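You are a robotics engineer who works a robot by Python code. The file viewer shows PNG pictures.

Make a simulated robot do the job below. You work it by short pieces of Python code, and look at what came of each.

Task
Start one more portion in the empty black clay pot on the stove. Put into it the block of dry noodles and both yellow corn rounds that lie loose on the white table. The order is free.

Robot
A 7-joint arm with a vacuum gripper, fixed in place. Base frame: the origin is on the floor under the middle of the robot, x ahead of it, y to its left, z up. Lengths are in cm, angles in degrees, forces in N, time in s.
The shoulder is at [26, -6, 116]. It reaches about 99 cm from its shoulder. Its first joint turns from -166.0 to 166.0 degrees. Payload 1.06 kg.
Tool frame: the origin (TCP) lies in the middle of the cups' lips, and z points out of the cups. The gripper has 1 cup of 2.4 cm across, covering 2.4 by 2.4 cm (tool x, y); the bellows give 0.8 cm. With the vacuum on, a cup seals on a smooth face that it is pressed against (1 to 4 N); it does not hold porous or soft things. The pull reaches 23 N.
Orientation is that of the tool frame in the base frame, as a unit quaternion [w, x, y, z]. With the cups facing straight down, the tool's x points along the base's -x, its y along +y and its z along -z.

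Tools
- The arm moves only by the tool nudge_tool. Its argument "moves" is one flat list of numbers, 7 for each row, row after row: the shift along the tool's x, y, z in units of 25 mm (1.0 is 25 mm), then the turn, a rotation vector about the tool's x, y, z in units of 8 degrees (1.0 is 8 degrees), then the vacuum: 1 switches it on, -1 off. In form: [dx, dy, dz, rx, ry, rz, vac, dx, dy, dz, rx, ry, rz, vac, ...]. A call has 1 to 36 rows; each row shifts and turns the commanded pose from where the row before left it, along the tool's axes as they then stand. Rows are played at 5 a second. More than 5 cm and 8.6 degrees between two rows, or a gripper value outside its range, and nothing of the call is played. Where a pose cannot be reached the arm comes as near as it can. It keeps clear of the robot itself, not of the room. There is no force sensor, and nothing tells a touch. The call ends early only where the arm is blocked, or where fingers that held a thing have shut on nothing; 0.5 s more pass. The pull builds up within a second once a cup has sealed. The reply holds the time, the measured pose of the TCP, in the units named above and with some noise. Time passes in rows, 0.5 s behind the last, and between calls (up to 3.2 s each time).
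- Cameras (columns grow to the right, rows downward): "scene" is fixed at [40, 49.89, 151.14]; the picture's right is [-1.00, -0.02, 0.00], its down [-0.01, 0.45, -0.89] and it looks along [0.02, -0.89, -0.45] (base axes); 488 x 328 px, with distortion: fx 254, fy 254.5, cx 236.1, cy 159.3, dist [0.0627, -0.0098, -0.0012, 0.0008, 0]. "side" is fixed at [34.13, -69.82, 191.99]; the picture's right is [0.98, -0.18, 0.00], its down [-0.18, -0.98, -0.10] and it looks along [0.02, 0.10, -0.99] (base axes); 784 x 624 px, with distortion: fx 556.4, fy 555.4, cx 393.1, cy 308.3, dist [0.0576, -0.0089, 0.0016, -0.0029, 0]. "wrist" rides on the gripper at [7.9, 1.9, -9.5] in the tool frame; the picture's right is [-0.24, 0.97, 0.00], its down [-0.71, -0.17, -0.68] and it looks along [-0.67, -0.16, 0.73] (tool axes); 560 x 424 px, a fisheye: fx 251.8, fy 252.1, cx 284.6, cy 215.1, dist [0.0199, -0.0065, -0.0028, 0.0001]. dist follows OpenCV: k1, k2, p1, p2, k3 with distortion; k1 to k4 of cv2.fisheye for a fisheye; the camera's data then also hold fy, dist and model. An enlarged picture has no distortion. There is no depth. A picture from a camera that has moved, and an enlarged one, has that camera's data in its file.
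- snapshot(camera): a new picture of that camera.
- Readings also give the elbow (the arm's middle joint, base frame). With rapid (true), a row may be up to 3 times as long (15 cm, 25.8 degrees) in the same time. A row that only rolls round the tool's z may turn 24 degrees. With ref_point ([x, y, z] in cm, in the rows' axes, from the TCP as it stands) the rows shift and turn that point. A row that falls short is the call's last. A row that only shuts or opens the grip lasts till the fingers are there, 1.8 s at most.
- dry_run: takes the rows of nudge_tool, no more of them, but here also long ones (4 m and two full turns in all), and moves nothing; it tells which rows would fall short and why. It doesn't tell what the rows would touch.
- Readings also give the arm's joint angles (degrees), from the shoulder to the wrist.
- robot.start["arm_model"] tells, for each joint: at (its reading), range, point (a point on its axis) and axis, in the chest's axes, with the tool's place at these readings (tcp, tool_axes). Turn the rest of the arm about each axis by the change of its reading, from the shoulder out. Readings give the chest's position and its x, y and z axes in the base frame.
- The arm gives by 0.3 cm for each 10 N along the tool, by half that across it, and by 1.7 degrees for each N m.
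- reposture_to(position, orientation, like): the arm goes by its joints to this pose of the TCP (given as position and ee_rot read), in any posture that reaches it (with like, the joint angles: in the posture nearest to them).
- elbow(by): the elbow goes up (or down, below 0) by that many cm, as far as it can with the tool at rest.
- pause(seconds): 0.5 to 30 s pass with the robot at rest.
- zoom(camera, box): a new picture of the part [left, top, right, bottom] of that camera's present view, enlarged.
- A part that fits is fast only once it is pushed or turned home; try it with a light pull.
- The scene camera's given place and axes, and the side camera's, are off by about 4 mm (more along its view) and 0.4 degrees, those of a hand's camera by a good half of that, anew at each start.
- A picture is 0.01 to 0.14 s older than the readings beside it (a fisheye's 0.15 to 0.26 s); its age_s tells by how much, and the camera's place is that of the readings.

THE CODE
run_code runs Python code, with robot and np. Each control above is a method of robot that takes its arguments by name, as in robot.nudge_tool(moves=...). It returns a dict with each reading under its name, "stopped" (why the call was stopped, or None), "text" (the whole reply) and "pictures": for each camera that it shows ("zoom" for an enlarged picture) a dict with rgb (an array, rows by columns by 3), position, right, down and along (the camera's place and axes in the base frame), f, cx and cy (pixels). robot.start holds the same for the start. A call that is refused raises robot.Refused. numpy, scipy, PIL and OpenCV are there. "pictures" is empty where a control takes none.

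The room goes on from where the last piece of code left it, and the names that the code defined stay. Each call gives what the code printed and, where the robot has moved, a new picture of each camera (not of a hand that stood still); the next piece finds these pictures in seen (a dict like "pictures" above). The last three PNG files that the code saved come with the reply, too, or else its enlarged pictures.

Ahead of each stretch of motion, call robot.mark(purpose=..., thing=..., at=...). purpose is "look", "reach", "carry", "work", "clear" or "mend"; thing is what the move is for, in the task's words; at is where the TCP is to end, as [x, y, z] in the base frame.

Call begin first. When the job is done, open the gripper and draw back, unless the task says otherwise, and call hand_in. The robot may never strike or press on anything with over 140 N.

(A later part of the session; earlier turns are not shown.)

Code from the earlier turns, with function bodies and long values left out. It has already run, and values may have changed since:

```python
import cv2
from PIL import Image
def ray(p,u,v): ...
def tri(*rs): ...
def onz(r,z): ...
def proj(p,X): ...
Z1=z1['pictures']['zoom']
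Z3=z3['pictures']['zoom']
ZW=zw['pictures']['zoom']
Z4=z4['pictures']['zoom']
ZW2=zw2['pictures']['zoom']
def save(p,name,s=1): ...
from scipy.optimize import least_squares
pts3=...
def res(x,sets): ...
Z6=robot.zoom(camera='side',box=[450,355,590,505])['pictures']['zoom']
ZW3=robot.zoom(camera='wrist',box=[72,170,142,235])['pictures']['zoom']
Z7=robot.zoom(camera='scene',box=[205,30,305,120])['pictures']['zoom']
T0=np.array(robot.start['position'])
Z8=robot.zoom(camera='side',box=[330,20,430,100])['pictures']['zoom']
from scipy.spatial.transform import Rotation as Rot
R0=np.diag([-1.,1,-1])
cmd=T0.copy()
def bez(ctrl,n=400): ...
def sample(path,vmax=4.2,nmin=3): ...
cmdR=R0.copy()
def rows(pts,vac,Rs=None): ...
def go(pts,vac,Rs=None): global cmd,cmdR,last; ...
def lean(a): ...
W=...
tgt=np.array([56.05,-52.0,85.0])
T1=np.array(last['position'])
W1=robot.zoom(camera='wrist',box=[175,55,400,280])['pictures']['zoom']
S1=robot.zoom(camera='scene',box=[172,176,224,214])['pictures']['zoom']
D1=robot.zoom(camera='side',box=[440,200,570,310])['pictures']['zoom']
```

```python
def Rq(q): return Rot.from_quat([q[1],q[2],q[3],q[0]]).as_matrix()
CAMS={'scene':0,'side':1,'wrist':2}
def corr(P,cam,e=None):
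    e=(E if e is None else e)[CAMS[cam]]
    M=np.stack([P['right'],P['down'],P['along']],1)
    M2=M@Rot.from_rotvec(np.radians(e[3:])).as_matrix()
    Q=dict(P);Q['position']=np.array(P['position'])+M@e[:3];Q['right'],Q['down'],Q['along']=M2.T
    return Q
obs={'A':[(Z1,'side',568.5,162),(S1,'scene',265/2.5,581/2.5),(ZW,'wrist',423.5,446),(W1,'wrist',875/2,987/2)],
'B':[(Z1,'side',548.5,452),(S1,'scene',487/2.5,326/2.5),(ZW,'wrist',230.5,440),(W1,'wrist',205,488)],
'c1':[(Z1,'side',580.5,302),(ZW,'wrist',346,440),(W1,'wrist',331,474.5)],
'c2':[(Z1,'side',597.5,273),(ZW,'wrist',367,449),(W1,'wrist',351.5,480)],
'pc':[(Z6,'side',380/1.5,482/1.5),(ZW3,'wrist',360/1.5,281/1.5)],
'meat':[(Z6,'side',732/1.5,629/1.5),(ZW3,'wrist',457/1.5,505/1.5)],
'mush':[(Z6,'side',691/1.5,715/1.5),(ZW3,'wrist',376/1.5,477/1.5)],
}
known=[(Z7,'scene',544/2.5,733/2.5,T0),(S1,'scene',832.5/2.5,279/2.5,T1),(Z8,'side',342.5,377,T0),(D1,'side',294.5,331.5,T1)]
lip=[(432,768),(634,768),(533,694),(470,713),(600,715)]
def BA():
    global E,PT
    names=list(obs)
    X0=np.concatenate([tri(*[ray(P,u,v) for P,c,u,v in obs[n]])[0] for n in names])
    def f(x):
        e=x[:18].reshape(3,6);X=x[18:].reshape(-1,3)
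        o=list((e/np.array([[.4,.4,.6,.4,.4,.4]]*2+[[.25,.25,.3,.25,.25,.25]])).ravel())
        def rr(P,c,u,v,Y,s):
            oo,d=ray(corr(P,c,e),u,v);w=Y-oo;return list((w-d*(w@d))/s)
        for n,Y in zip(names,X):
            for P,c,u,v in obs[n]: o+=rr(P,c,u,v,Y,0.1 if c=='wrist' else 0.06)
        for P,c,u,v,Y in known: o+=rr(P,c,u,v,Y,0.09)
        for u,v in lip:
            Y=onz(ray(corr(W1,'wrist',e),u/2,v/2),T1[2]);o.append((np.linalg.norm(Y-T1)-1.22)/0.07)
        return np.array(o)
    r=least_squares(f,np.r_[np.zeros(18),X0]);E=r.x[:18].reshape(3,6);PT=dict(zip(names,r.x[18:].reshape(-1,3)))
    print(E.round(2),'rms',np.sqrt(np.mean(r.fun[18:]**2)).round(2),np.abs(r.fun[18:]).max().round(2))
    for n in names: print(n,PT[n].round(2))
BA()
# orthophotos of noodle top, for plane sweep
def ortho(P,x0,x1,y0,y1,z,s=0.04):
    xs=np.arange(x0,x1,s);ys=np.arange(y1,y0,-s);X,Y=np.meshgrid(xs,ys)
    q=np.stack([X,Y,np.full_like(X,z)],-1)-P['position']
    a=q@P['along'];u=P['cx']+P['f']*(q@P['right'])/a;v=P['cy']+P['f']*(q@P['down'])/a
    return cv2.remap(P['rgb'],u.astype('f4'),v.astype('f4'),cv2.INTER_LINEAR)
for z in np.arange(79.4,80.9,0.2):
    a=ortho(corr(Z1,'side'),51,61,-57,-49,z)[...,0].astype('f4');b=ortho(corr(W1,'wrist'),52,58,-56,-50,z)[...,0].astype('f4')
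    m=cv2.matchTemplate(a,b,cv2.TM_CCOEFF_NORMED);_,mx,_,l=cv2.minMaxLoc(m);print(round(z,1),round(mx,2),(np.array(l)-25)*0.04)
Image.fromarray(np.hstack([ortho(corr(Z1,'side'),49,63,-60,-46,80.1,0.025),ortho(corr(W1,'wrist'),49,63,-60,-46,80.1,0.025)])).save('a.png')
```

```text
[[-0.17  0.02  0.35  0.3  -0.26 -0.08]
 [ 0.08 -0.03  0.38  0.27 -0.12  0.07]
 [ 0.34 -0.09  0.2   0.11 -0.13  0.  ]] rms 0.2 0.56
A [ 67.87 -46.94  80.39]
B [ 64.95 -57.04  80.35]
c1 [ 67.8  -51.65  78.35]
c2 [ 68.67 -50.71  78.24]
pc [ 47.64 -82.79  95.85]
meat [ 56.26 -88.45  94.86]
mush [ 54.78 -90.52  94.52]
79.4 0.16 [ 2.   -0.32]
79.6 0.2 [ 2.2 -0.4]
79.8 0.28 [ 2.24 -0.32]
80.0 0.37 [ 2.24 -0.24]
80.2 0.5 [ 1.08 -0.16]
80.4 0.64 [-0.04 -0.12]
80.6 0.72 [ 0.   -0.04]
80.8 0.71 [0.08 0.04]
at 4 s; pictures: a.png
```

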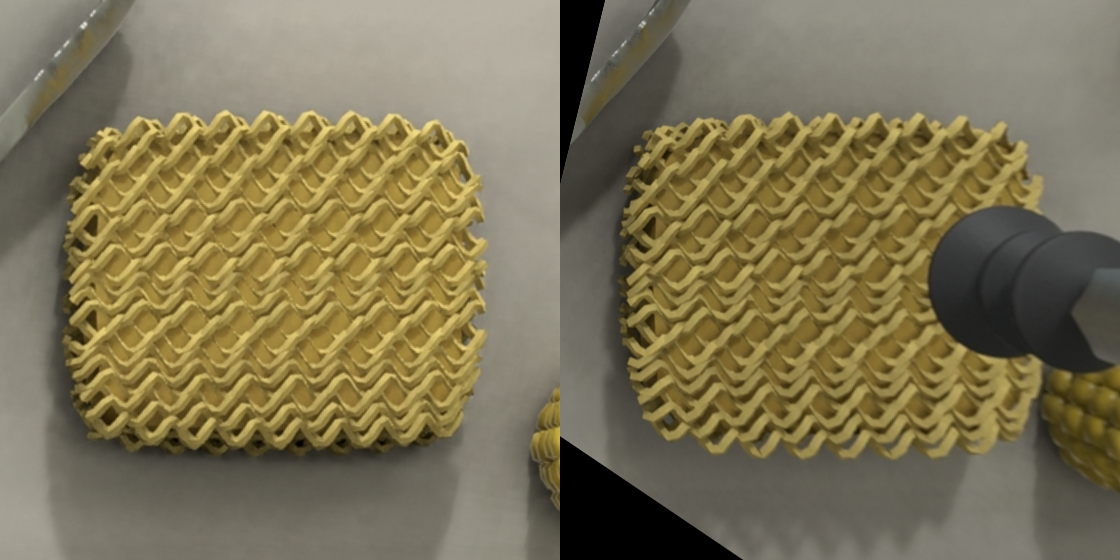

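```python
C3=corr(Z3,'side');C4=corr(Z4,'scene');CW2=corr(ZW2,'wrist')
print('handle',tri(ray(corr(Z6,'side'),478/1.5,68/1.5),ray(corr(ZW3,'wrist'),710/1.5,402/1.5)))
for z in (99,99.5):
    r=least_squares(lambda x:res([x[0],x[1],z,x[2]],[(C3,pts3)]),[30,-85,10]);print(z,r.x,np.std(r.fun))
pc=r.x[:2]
def overlay(P,circs,name,s=2.5,gamma=0.6):
    im=(255*(P['rgb']/255.)**gamma).astype('u1');im=cv2.resize(im,None,fx=s,fy=s,interpolation=cv2.INTER_CUBIC)
    for (cx,cy,z,r,col) in circs:
        for t in np.linspace(0,2*np.pi,90):
            u,v=(proj(P,[cx+r*np.cos(t),cy+r*np.sin(t),z]))*s
            cv2.circle(im,(int(u),int(v)),1,col,-1)
    Image.fromarray(im).save(name)
cs=[(*pc,99.3,9.57,(255,0,0)),(*pc,98.3,8.3,(0,255,0)),(*pc,92.5,7.3,(255,255,0))]
overlay(C4,cs,'a.png');overlay(C3,cs,'b.png',1.5);overlay(CW2,cs,'c.png',2)
```

```text
handle (array([ 51.91038723, -72.39447349,  99.25395449]), [0.11, 0.11])
99 [ 30.72889801 -84.38662526   9.58573923] 0.08144832606112455
99.5 [ 30.74772961 -84.30771211   9.53399123] 0.0810086325076198
at 4 s; pictures: a.png, b.png, c.png
```

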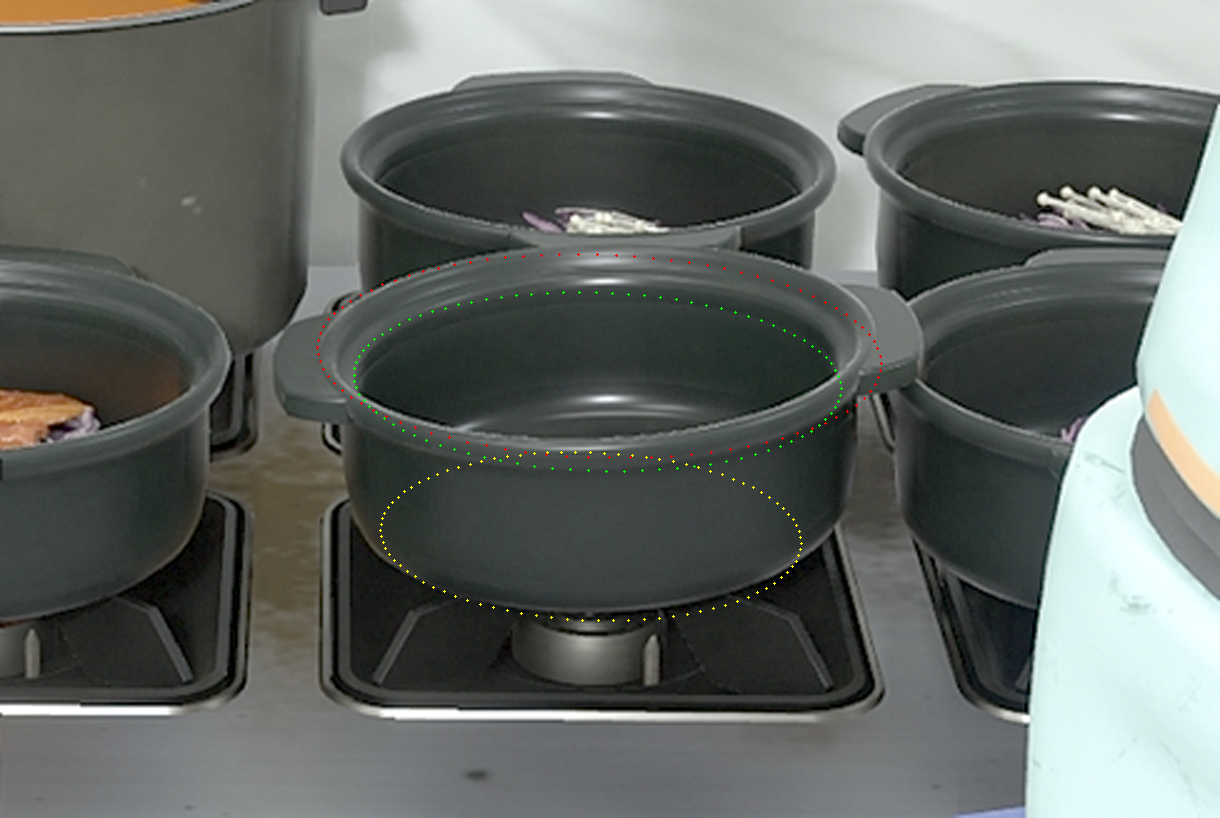

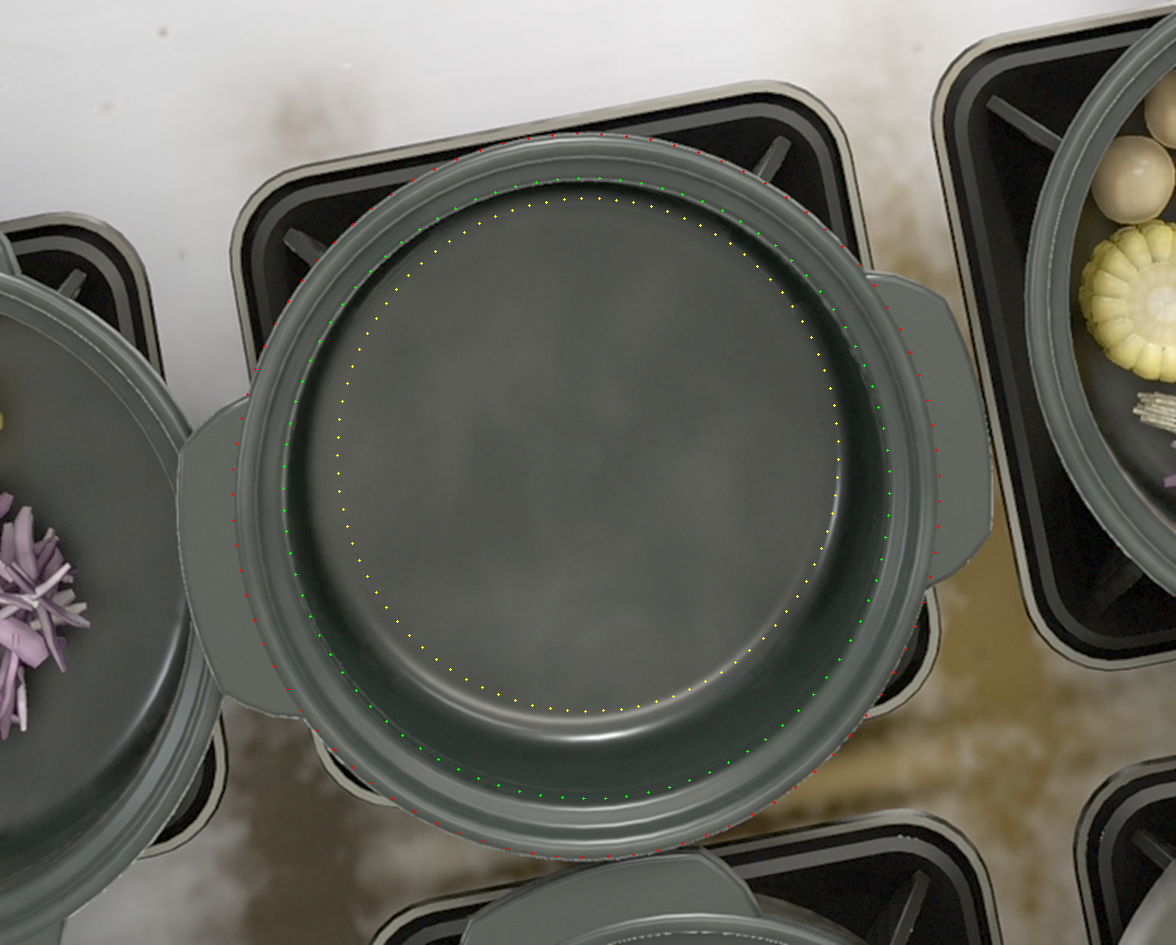

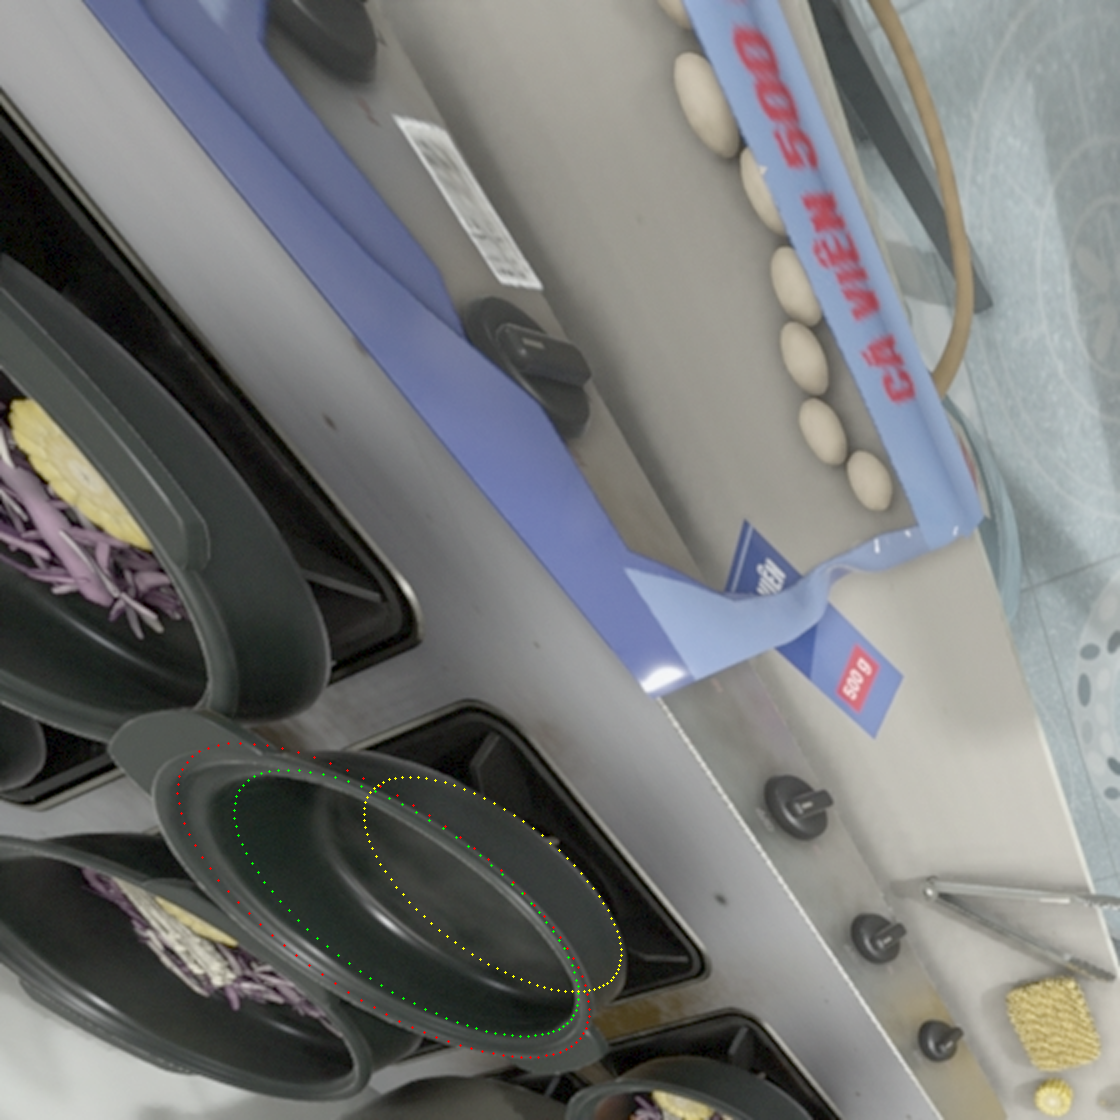

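```python
g=np.array([55.95,-51.85,80.1])
robot.mark(purpose='reach',thing='block of dry noodles',at=g.tolist())
p=sample(bez([cmd,[g[0],g[1],83],g]),1.6)
p=np.vstack([p,[g]*2])
go(p,[-1]*(len(p)-3)+[1]*3)
Wc=robot.zoom(camera='wrist',box=[175,90,400,315])['pictures']['zoom']
Sc=robot.zoom(camera='scene',box=[172,176,224,214])['pictures']['zoom']
save(Wc,'a.png',1.5);save(Sc,'b.png',2.5)
robot.mark(purpose='carry',thing='block of dry noodles',at=[30.7,-85.0,96.3])
go(sample(bez([cmd,g+[0,0,5]]),2.0),1)
Sd=robot.zoom(camera='scene',box=[172,176,224,214])['pictures']['zoom'];save(Sd,'c.png',2.5)
```

```text
time_s: 5.9
position: [55.88, -51.82, 80.48]
ee_rot: [-0.001, 0.001, 1.0, 0.002]
joint angles: [49.6, 60.0, -0.2, 99.6, 0.4, 20.6, -50.1]
elbow: [50.46, -34.77, 133.01]
joints allow a turn about the tool's z of: [270.0, -180.0]
chest position: [26.07, 0.08, 115.89]
chest axes: [[1.0, 0.0, -0.0007], [0.0, 1.0, 0.0006], [0.0007, -0.0006, 1.0]]
stopped None cmd [ 55.95 -51.85  80.1 ]
time_s: 7.4
position: [55.78, -51.75, 85.29]
ee_rot: [-0.001, 0.001, 1.0, 0.002]
joint angles: [49.6, 54.0, -0.2, 102.0, 0.4, 24.2, -50.1]
elbow: [49.05, -33.6, 137.07]
joints allow a turn about the tool's z of: [270.0, -180.0]
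chest position: [26.07, 0.07, 115.89]
chest axes: [[1.0, 0.0, -0.0008], [0.0, 1.0, 0.0007], [0.0008, -0.0007, 1.0]]
stopped None cmd [ 55.95 -51.85  85.1 ]
at 7 s; pictures: scene, wrist, side, a.png, b.png, c.png
```

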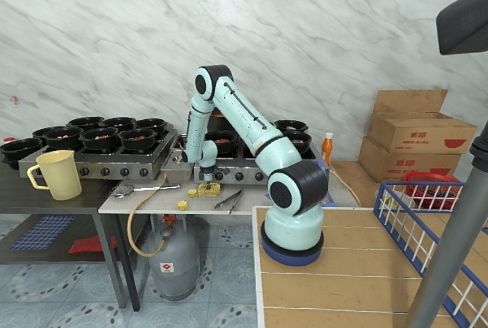

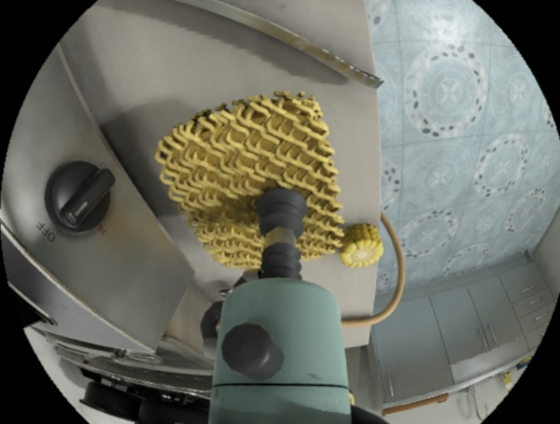

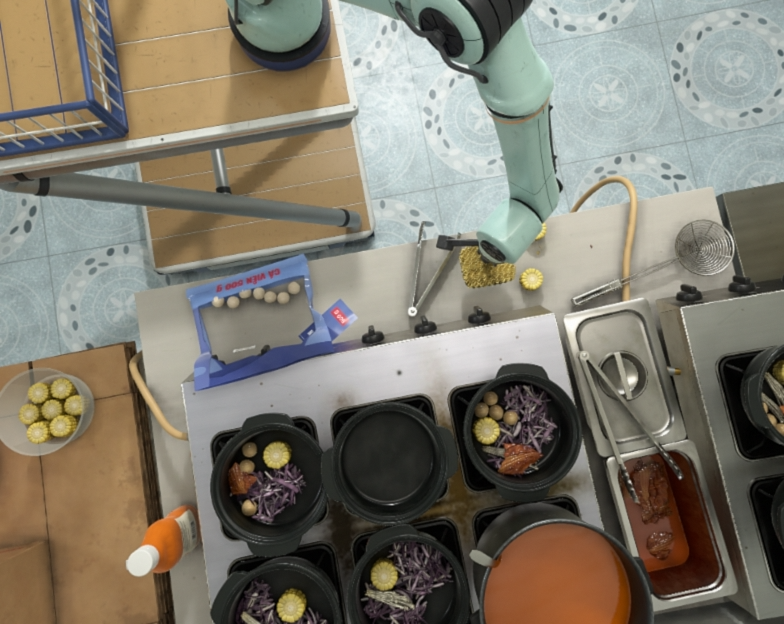

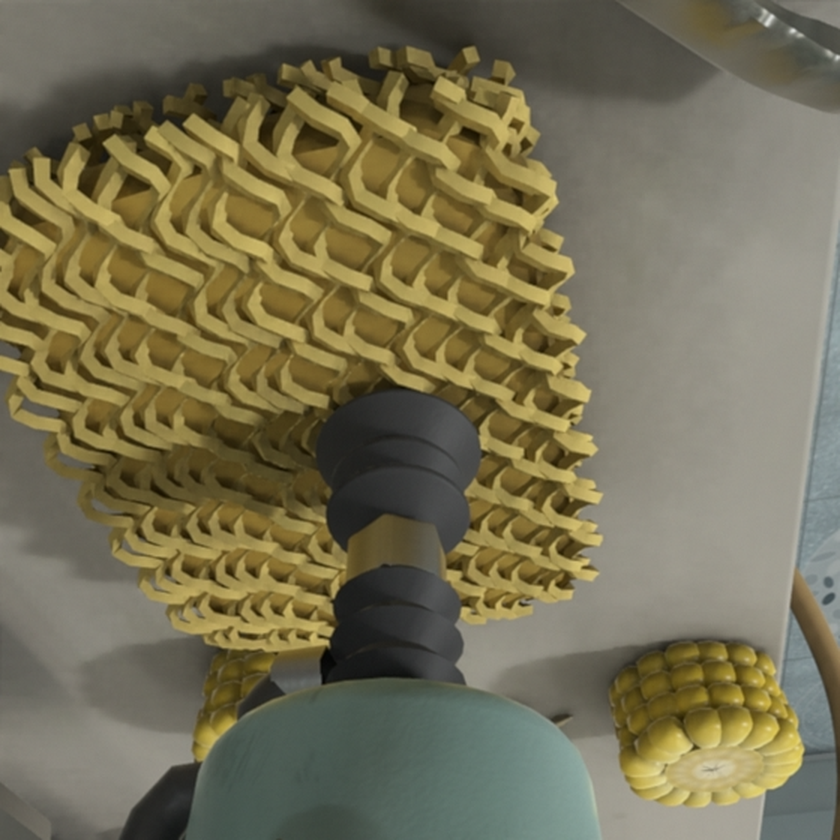

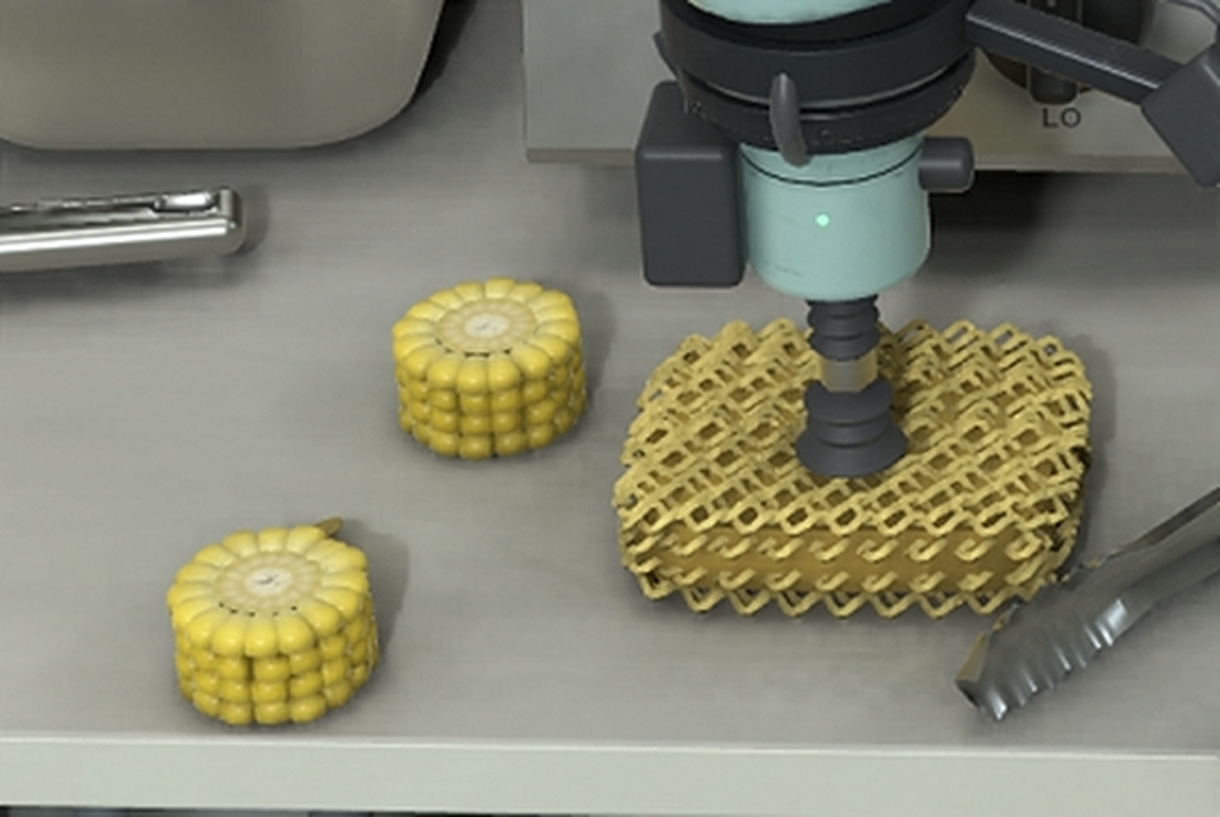

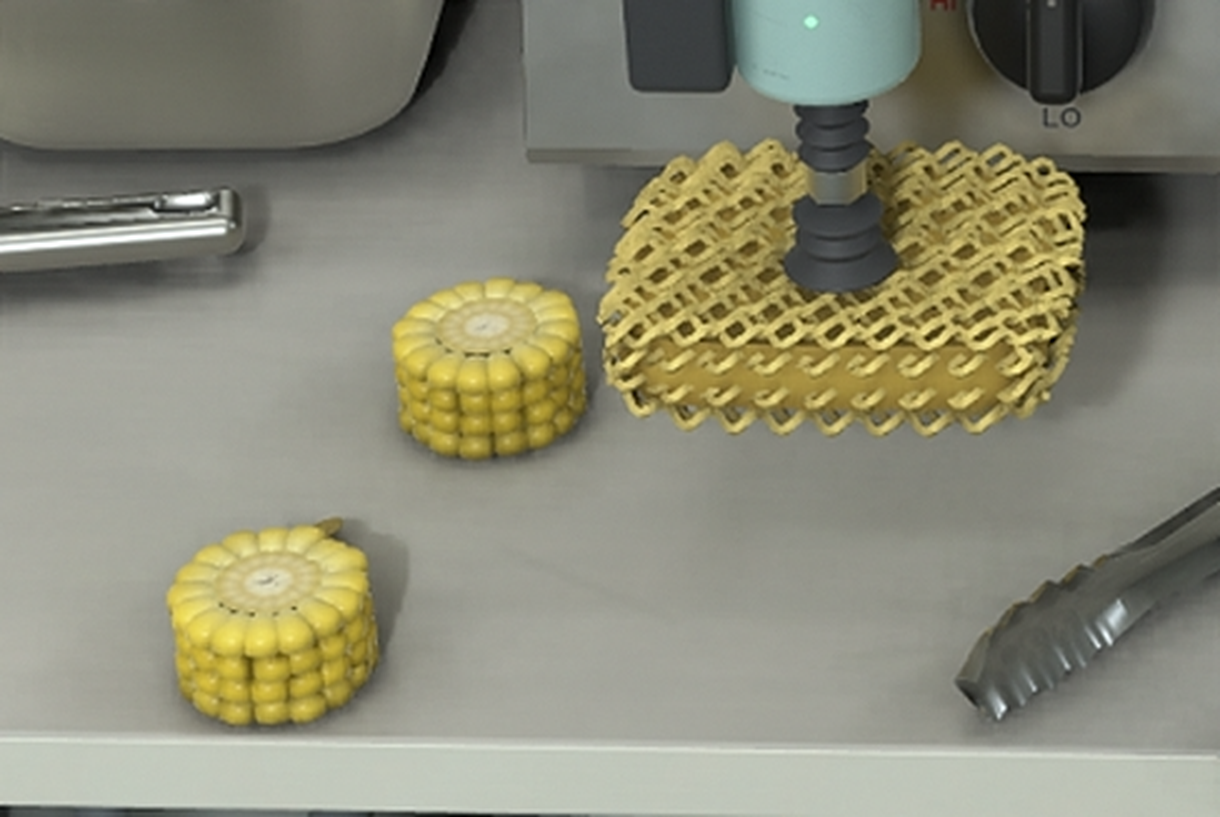

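```python
def sync():
    global cmd,cmdR
    cmd=np.array(last['position'],float); cmdR=Rq(last['ee_rot'])
from scipy.spatial.transform import Slerp
def slerp(Ra,Rb,n,a=0,b=1):
    t=np.clip((np.arange(1,n+1)/n-a)/(b-a),0,1);t=3*t**2-2*t**3
    return list(Slerp([0,1],Rot.from_matrix([Ra,Rb]))(t).as_matrix())
sync()
h=np.array([30.7,-84.8,103.8])
p=sample(bez([cmd,[55.5,-52,104],[42,-67,113],[31,-84.3,109],h]),4.0)
Rs=slerp(cmdR,lean(6),len(p),0.1,0.8)
print(p.round(1))
d=robot.dry_run(moves=rows(p,1,Rs))['text'];print(d)
if 'every row is in reach' in d:
    robot.mark(purpose='carry',thing='block of dry noodles',at=[30.7,-85.0,96.3])
    go(p,1,Rs)
```

```text
[[ 55.8 -51.8  85.7]
 [ 55.7 -51.8  86.7]
 [ 55.6 -51.9  88.3]
 [ 55.3 -52.3  90.5]
 [ 54.7 -52.9  93. ]
 [ 53.8 -54.   95.7]
 [ 52.6 -55.5  98.5]
 [ 50.9 -57.4 101. ]
 [ 49.  -59.8 103.3]
 [ 46.9 -62.5 105.2]
 [ 44.6 -65.4 106.6]
 [ 42.3 -68.4 107.6]
 [ 40.1 -71.4 108.2]
 [ 37.9 -74.3 108.4]
 [ 36.  -77.  108.3]
 [ 34.2 -79.5 107.8]
 [ 32.8 -81.6 107.1]
 [ 31.7 -83.2 106.1]
 [ 31.  -84.3 105.1]
 [ 30.7 -84.7 104.2]
 [ 30.7 -84.8 103.8]]
every row is in reach
time_s: 12.0
position: [30.75, -84.94, 103.74]
ee_rot: [-0.002, 0.0, 0.999, -0.052]
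joint angles: [83.7, 67.6, 7.7, 36.2, -8.6, 70.7, -78.7]
elbow: [30.93, -45.5, 128.09]
joints allow a turn about the tool's z of: [260.0, -100.0]
chest position: [26.05, 0.06, 115.89]
chest axes: [[1.0, -0.0001, -0.0006], [0.0001, 1.0, 0.0008], [0.0006, -0.0008, 1.0]]
stopped None cmd [ 30.7 -84.8 103.8]
at 12 s; pictures: scene, wrist, side
```

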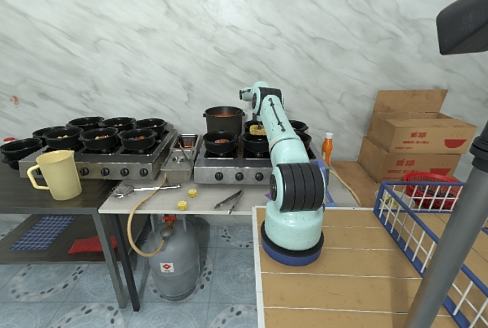

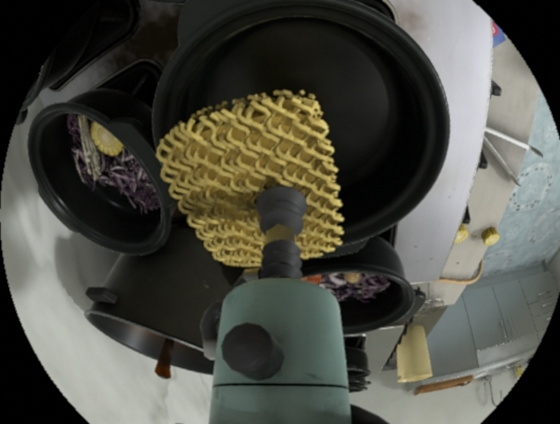

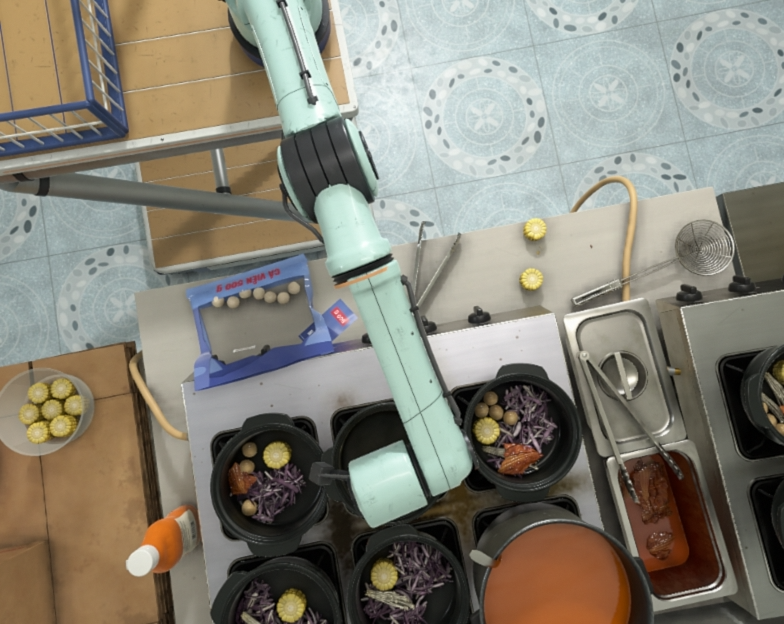

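```python
Wp=robot.snapshot(camera='wrist')['pictures']['wrist']
cs=[(30.72,-84.35,99.6,9.55,(255,0,0)),(30.72,-84.35,98.3,8.25,(0,255,0)),(30.72,-84.35,93.4,7.3,(255,255,0))]
overlay(corr(Wp,'wrist'),cs,'a.png',2.4,0.5)
Sp=robot.zoom(camera='scene',box=[225,110,295,160])['pictures']['zoom']
overlay(corr(Sp,'scene'),cs,'b.png',2.4,0.6)
```

```text
at 12 s; pictures: a.png, b.png
```

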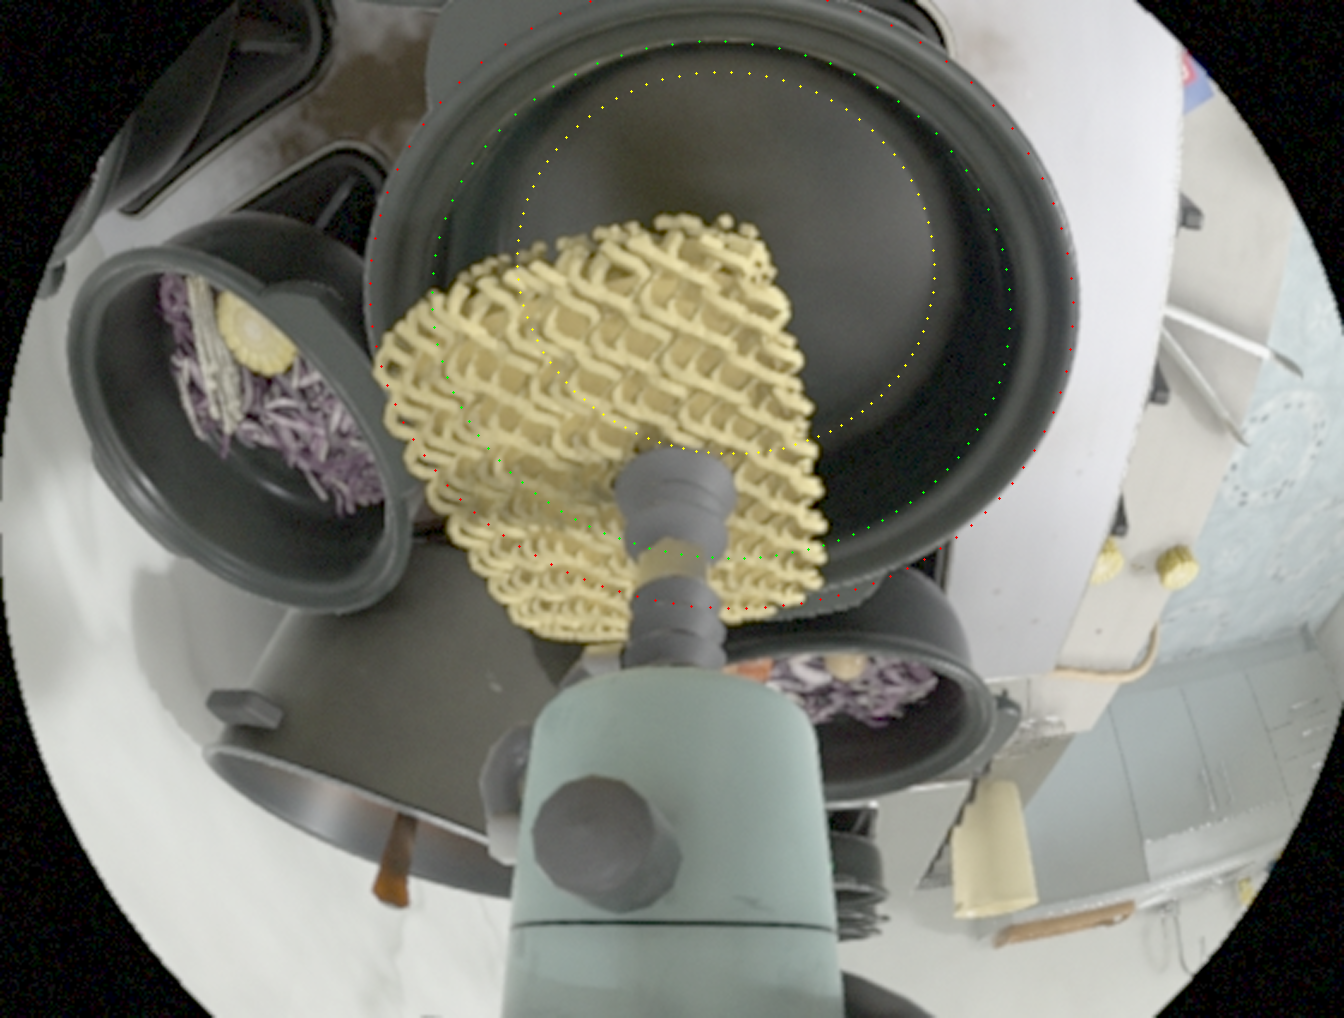

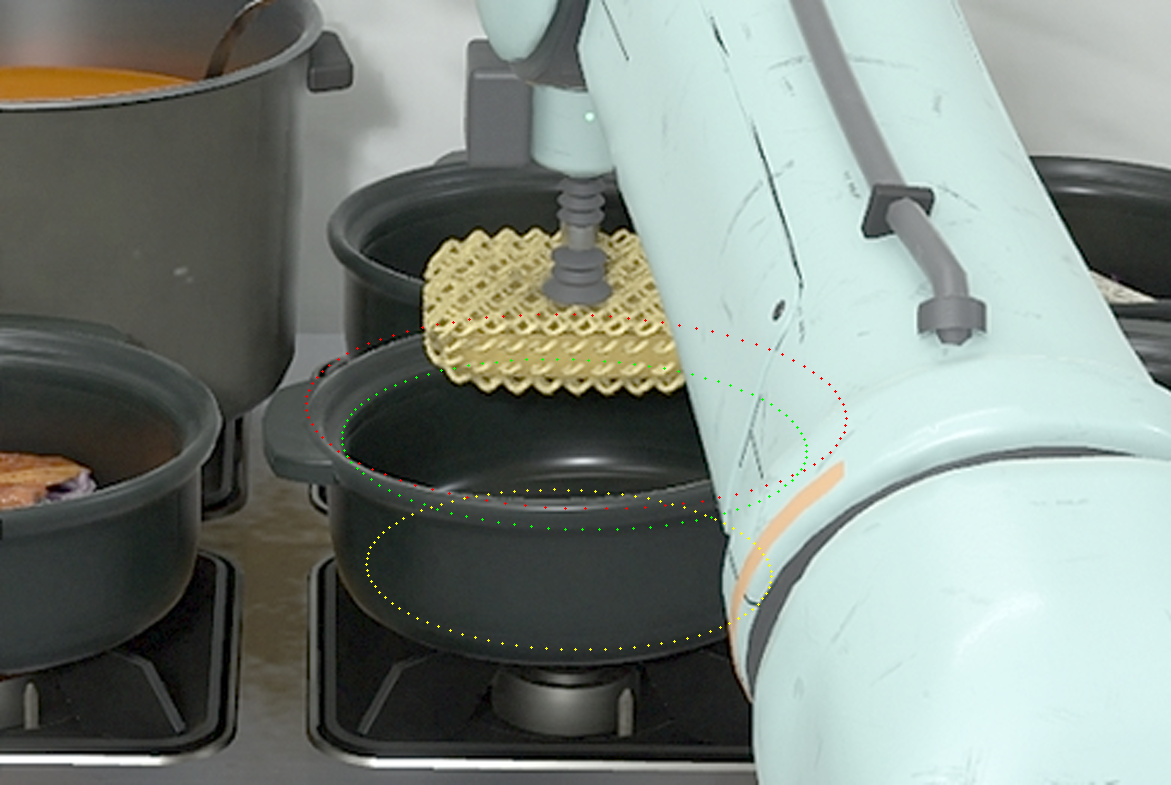

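```python
sync()
t=np.array([30.7,-85.0,96.05])
p=sample(bez([cmd,t]),1.8);Rs=slerp(cmdR,lean(4),len(p))
d=robot.dry_run(moves=rows(p,1,Rs))['text'];print(d)
if 'every row is in reach' in d:
    robot.mark(purpose='carry',thing='block of dry noodles',at=t.tolist())
    go(p,1,Rs)
    Wq=robot.snapshot(camera='wrist')['pictures']['wrist']
    overlay(corr(Wq,'wrist'),cs,'a.png',2.4,0.5)
```

```text
every row is in reach
time_s: 13.9
position: [30.86, -84.87, 96.48]
ee_rot: [0.001, -0.002, 0.999, -0.037]
joint angles: [83.8, 74.1, 8.4, 33.8, -9.2, 68.3, -78.8]
elbow: [30.92, -46.26, 123.73]
joints allow a turn about the tool's z of: [260.0, -100.0]
chest position: [26.06, 0.12, 115.9]
chest axes: [[1.0, 0.0, -0.0006], [0.0, 1.0, 0.0003], [0.0006, -0.0003, 1.0]]
stopped None cmd [ 30.7  -85.    96.05]
at 14 s; pictures: scene, wrist, side, a.png
```

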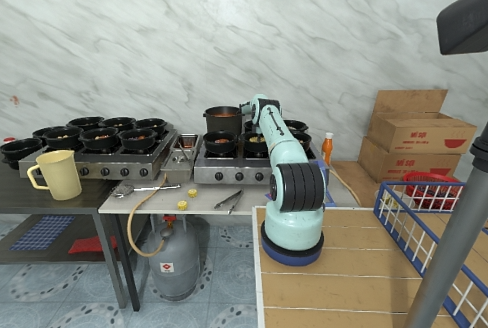

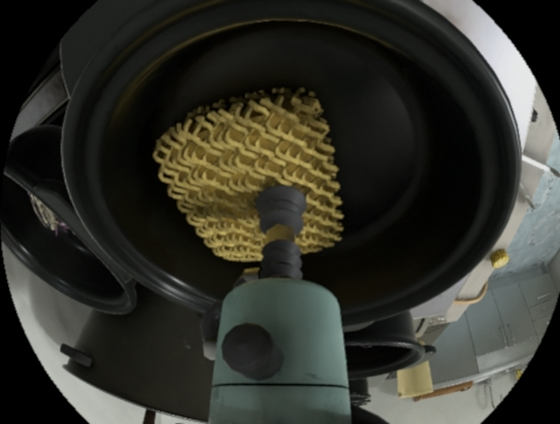

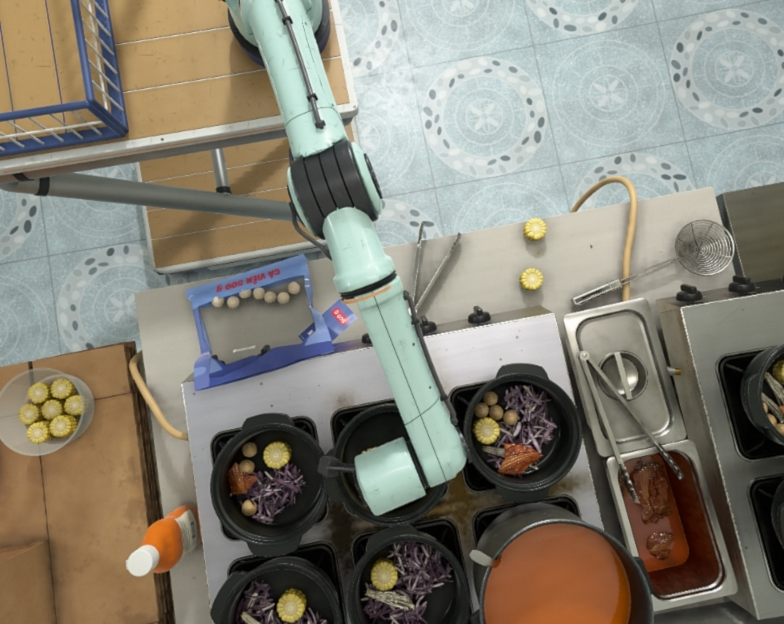

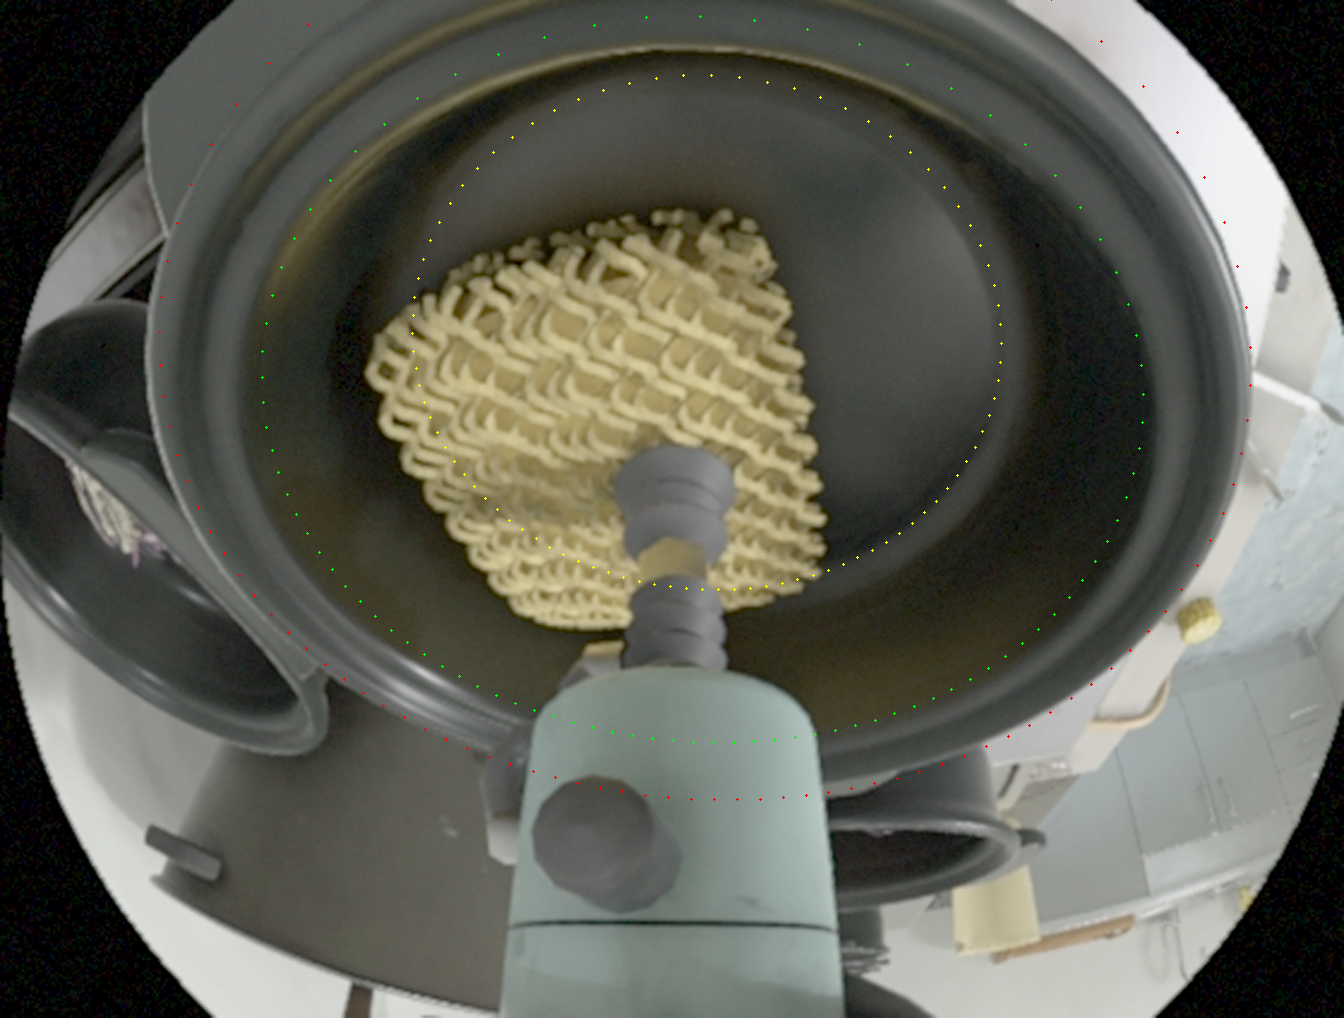

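```python
sync()
B=PT['B'].copy();A=PT['A'].copy()
up=np.array([31.2,-83.8,103.0])
robot.mark(purpose='clear',thing='block of dry noodles',at=up.tolist())
p=np.vstack([[cmd]*2,sample(bez([cmd,cmd+[0,0,4],up]),2.6)])
go(p,-1)
Wr=robot.snapshot(camera='wrist')['pictures']['wrist']
overlay(corr(Wr,'wrist'),cs,'a.png',2.4,0.5)
# go on only if the block stayed behind (nothing yellow beside the cup)
pa=Wr['rgb'][205:245,315:335].reshape(-1,3).mean(0);print(pa)
if pa[0]<90:
    sync()
    hb=np.array([B[0],B[1],84.0])
    p=sample(bez([cmd,[36,-78,111],[58,-58,110],[B[0],B[1],98],hb]),4.6);Rs=slerp(cmdR,R0,len(p),0.05,0.7)
    print(p.round(1))
    robot.mark(purpose='reach',thing='yellow corn round',at=[float(B[0]),float(B[1]),80.0])
    go(p,-1,Rs)
```

```text
time_s: 15.9
position: [31.2, -83.97, 102.63]
ee_rot: [0.002, -0.002, 0.999, -0.036]
joint angles: [83.7, 66.4, 7.6, 40.0, -7.8, 69.6, -78.6]
elbow: [31.02, -45.13, 128.75]
joints allow a turn about the tool's z of: [260.0, -100.0]
chest position: [26.15, -0.15, 115.97]
chest axes: [[1.0, -0.0001, -0.0008], [0.0001, 1.0, 0.0017], [0.0008, -0.0017, 1.0]]
stopped None cmd [ 31.2 -83.8 103. ]
[11.255   10.9975   6.54625]
[[ 31.4 -83.7 103. ]
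 [ 32.1 -82.9 103.8]
 [ 33.3 -81.6 104.9]
 [ 35.1 -79.8 106. ]
 [ 37.4 -77.6 106.8]
 [ 40.1 -75.1 107.4]
 [ 43.2 -72.3 107.5]
 [ 46.5 -69.5 107.2]
 [ 49.9 -66.7 106.4]
 [ 53.4 -64.  105. ]
 [ 56.7 -61.7 102.9]
 [ 59.5 -59.8 100.2]
 [ 61.8 -58.4  97.1]
 [ 63.4 -57.6  93.7]
 [ 64.3 -57.2  90.6]
 [ 64.7 -57.1  87.9]
 [ 64.9 -57.   85.8]
 [ 64.9 -57.   84.5]
 [ 64.9 -57.   84. ]]
time_s: 20.7
position: [64.96, -57.04, 83.87]
ee_rot: [0.0, -0.001, 1.0, 0.0]
joint angles: [47.6, 63.0, 1.7, 81.0, -2.7, 35.9, -44.7]
elbow: [51.98, -34.67, 131.43]
joints allow a turn about the tool's z of: [250.0, -170.0]
chest position: [26.19, -0.1, 115.96]
chest axes: [[1.0, 0.0, -0.0011], [0.0, 1.0, 0.0012], [0.0011, -0.0012, 1.0]]
stopped None cmd [ 64.95 -57.04  84.  ]
at 21 s; pictures: scene, wrist, side, a.png
```

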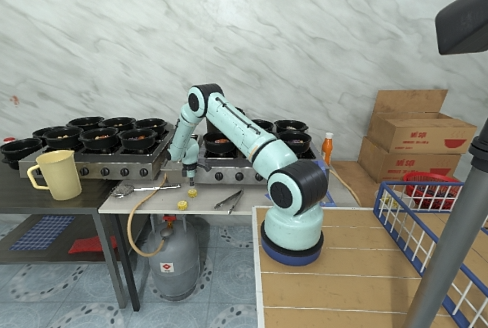

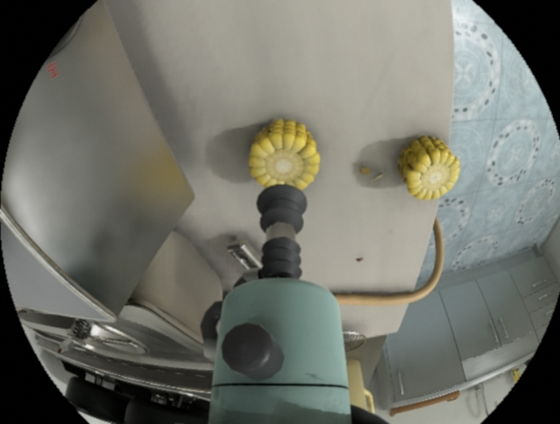

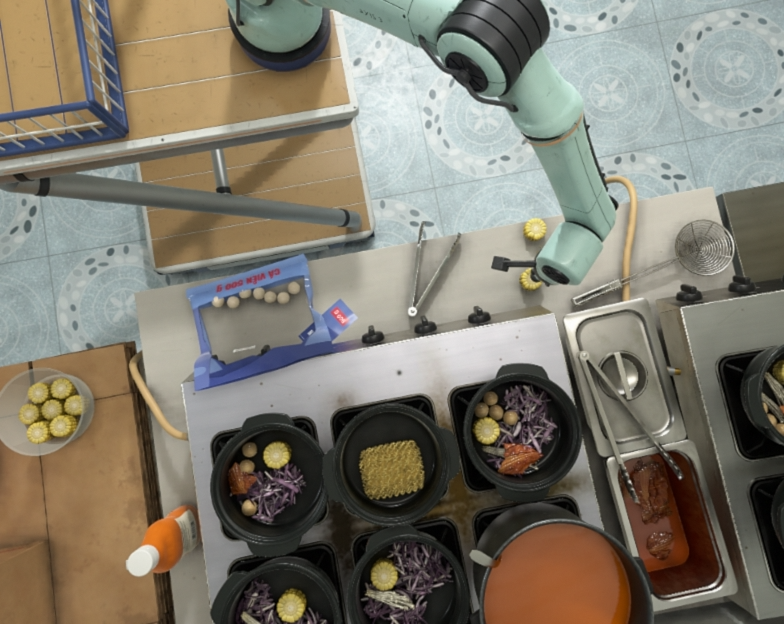

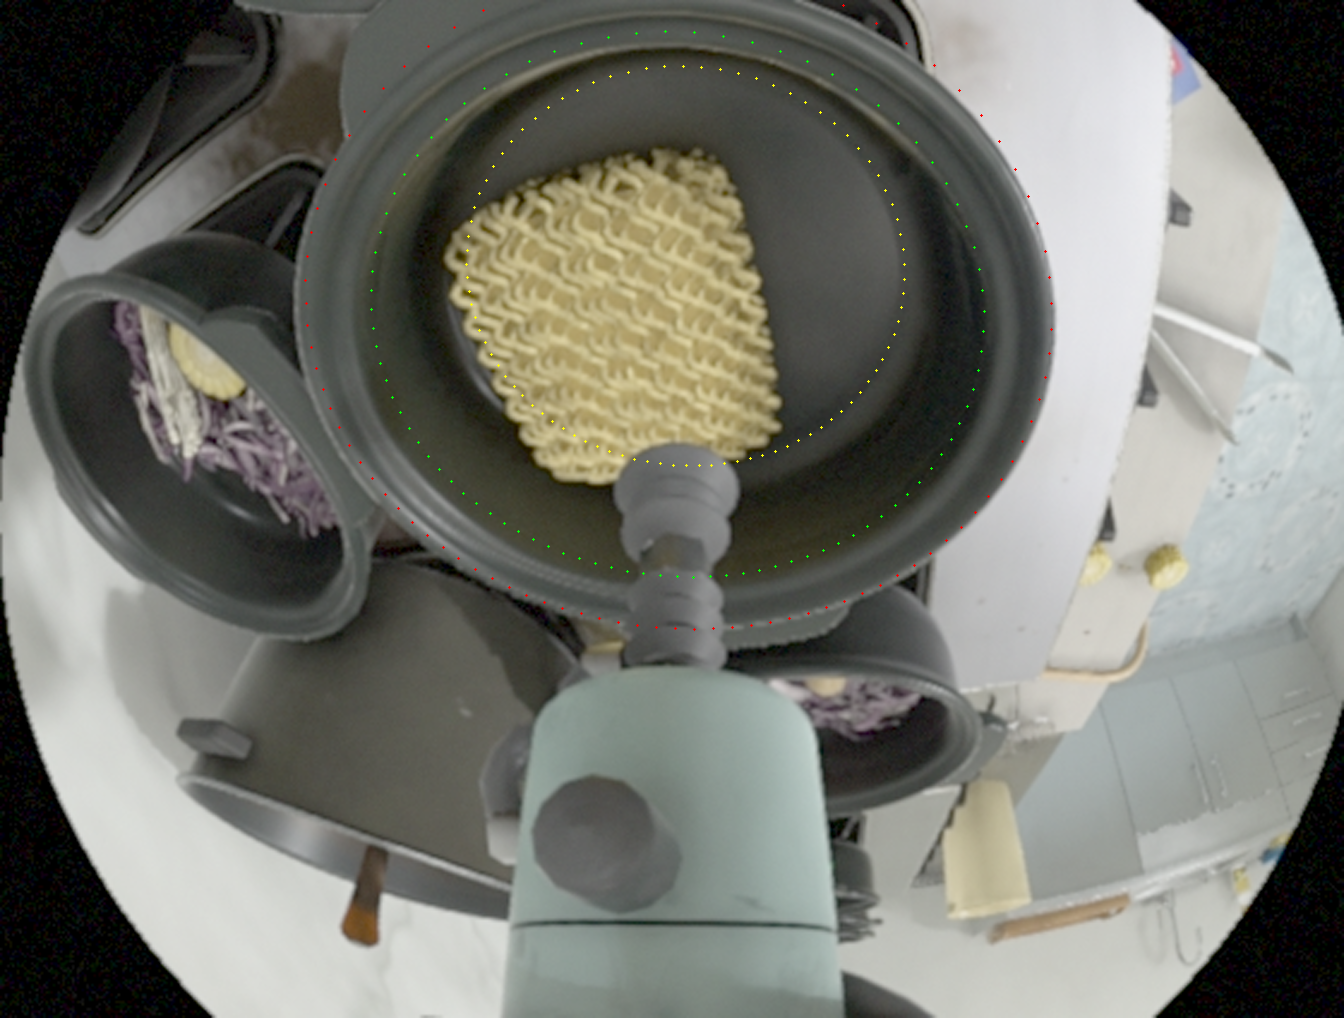

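```python
T2=np.array(last['position'])
W2=robot.zoom(camera='wrist',box=[235,90,475,240])['pictures']['zoom']
D2=robot.zoom(camera='side',box=[300,380,480,540])['pictures']['zoom']
print(proj(corr(W2,'wrist'),B)*2,proj(corr(W2,'wrist'),A)*2)
save(W2,'a.png',2)
def orthoF(P,x0,x1,y0,y1,z,s=0.04):
    xs=np.arange(x0,x1,s);ys=np.arange(y1,y0,-s);X,Y=np.meshgrid(xs,ys)
    q=np.stack([X,Y,np.full_like(X,z)],-1)-P['position']
    c=np.stack([q@P['right'],q@P['down'],q@P['along']],-1)
    K=np.array([[P['f'],0,P['cx']],[0,P['fy'],P['cy']],[0,0,1.]])
    uv=cv2.fisheye.projectPoints(c.reshape(-1,1,3),np.zeros(3),np.zeros(3),K,np.array(P['dist'],float))[0].reshape(*X.shape,2).astype('f4')
    return cv2.remap(P['rgb'],uv[...,0],uv[...,1],cv2.INTER_CUBIC)
gm=lambda im,g=0.55:(255*(im/255.)**g).astype('u1')
for z in np.arange(95.6,97.2,0.2):
    a=cv2.GaussianBlur(ortho(corr(D2,'side'),26.5,35,-89.5,-82.5,z)[...,0].astype('f4'),(0,0),1);b=orthoF(corr(Wr,'wrist'),27,34.5,-89,-83,z)[...,0].astype('f4')
    m=cv2.matchTemplate(a,b,cv2.TM_CCOEFF_NORMED);_,mx,_,l=cv2.minMaxLoc(m);print(round(z,1),round(mx,2),(np.array(l)-12.5)*0.04)
Image.fromarray(gm(np.hstack([ortho(corr(D2,'side'),18,43,-97,-72,96.4),orthoF(corr(Wr,'wrist'),18,43,-97,-72,96.4)]))).save('b.png')
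Image.fromarray(gm(np.hstack([ortho(C3,18,43,-97,-72,99.3),ortho(corr(D2,'side'),18,43,-97,-72,99.3)]))).save('c.png')
```

```text
[188.07243976 636.88396025] [793.5305006  663.46360636]
95.6 0.28 [-0.5  -0.02]
95.8 0.33 [-0.46 -0.02]
96.0 0.36 [-0.34 -0.02]
96.2 0.41 [-0.26 -0.02]
96.4 0.43 [-0.18  0.02]
96.6 0.44 [-0.06  0.02]
96.8 0.43 [0.02 0.06]
97.0 0.39 [0.1 0.1]
97.2 0.34 [0.18 0.14]
at 21 s; pictures: a.png, b.png, c.png
```

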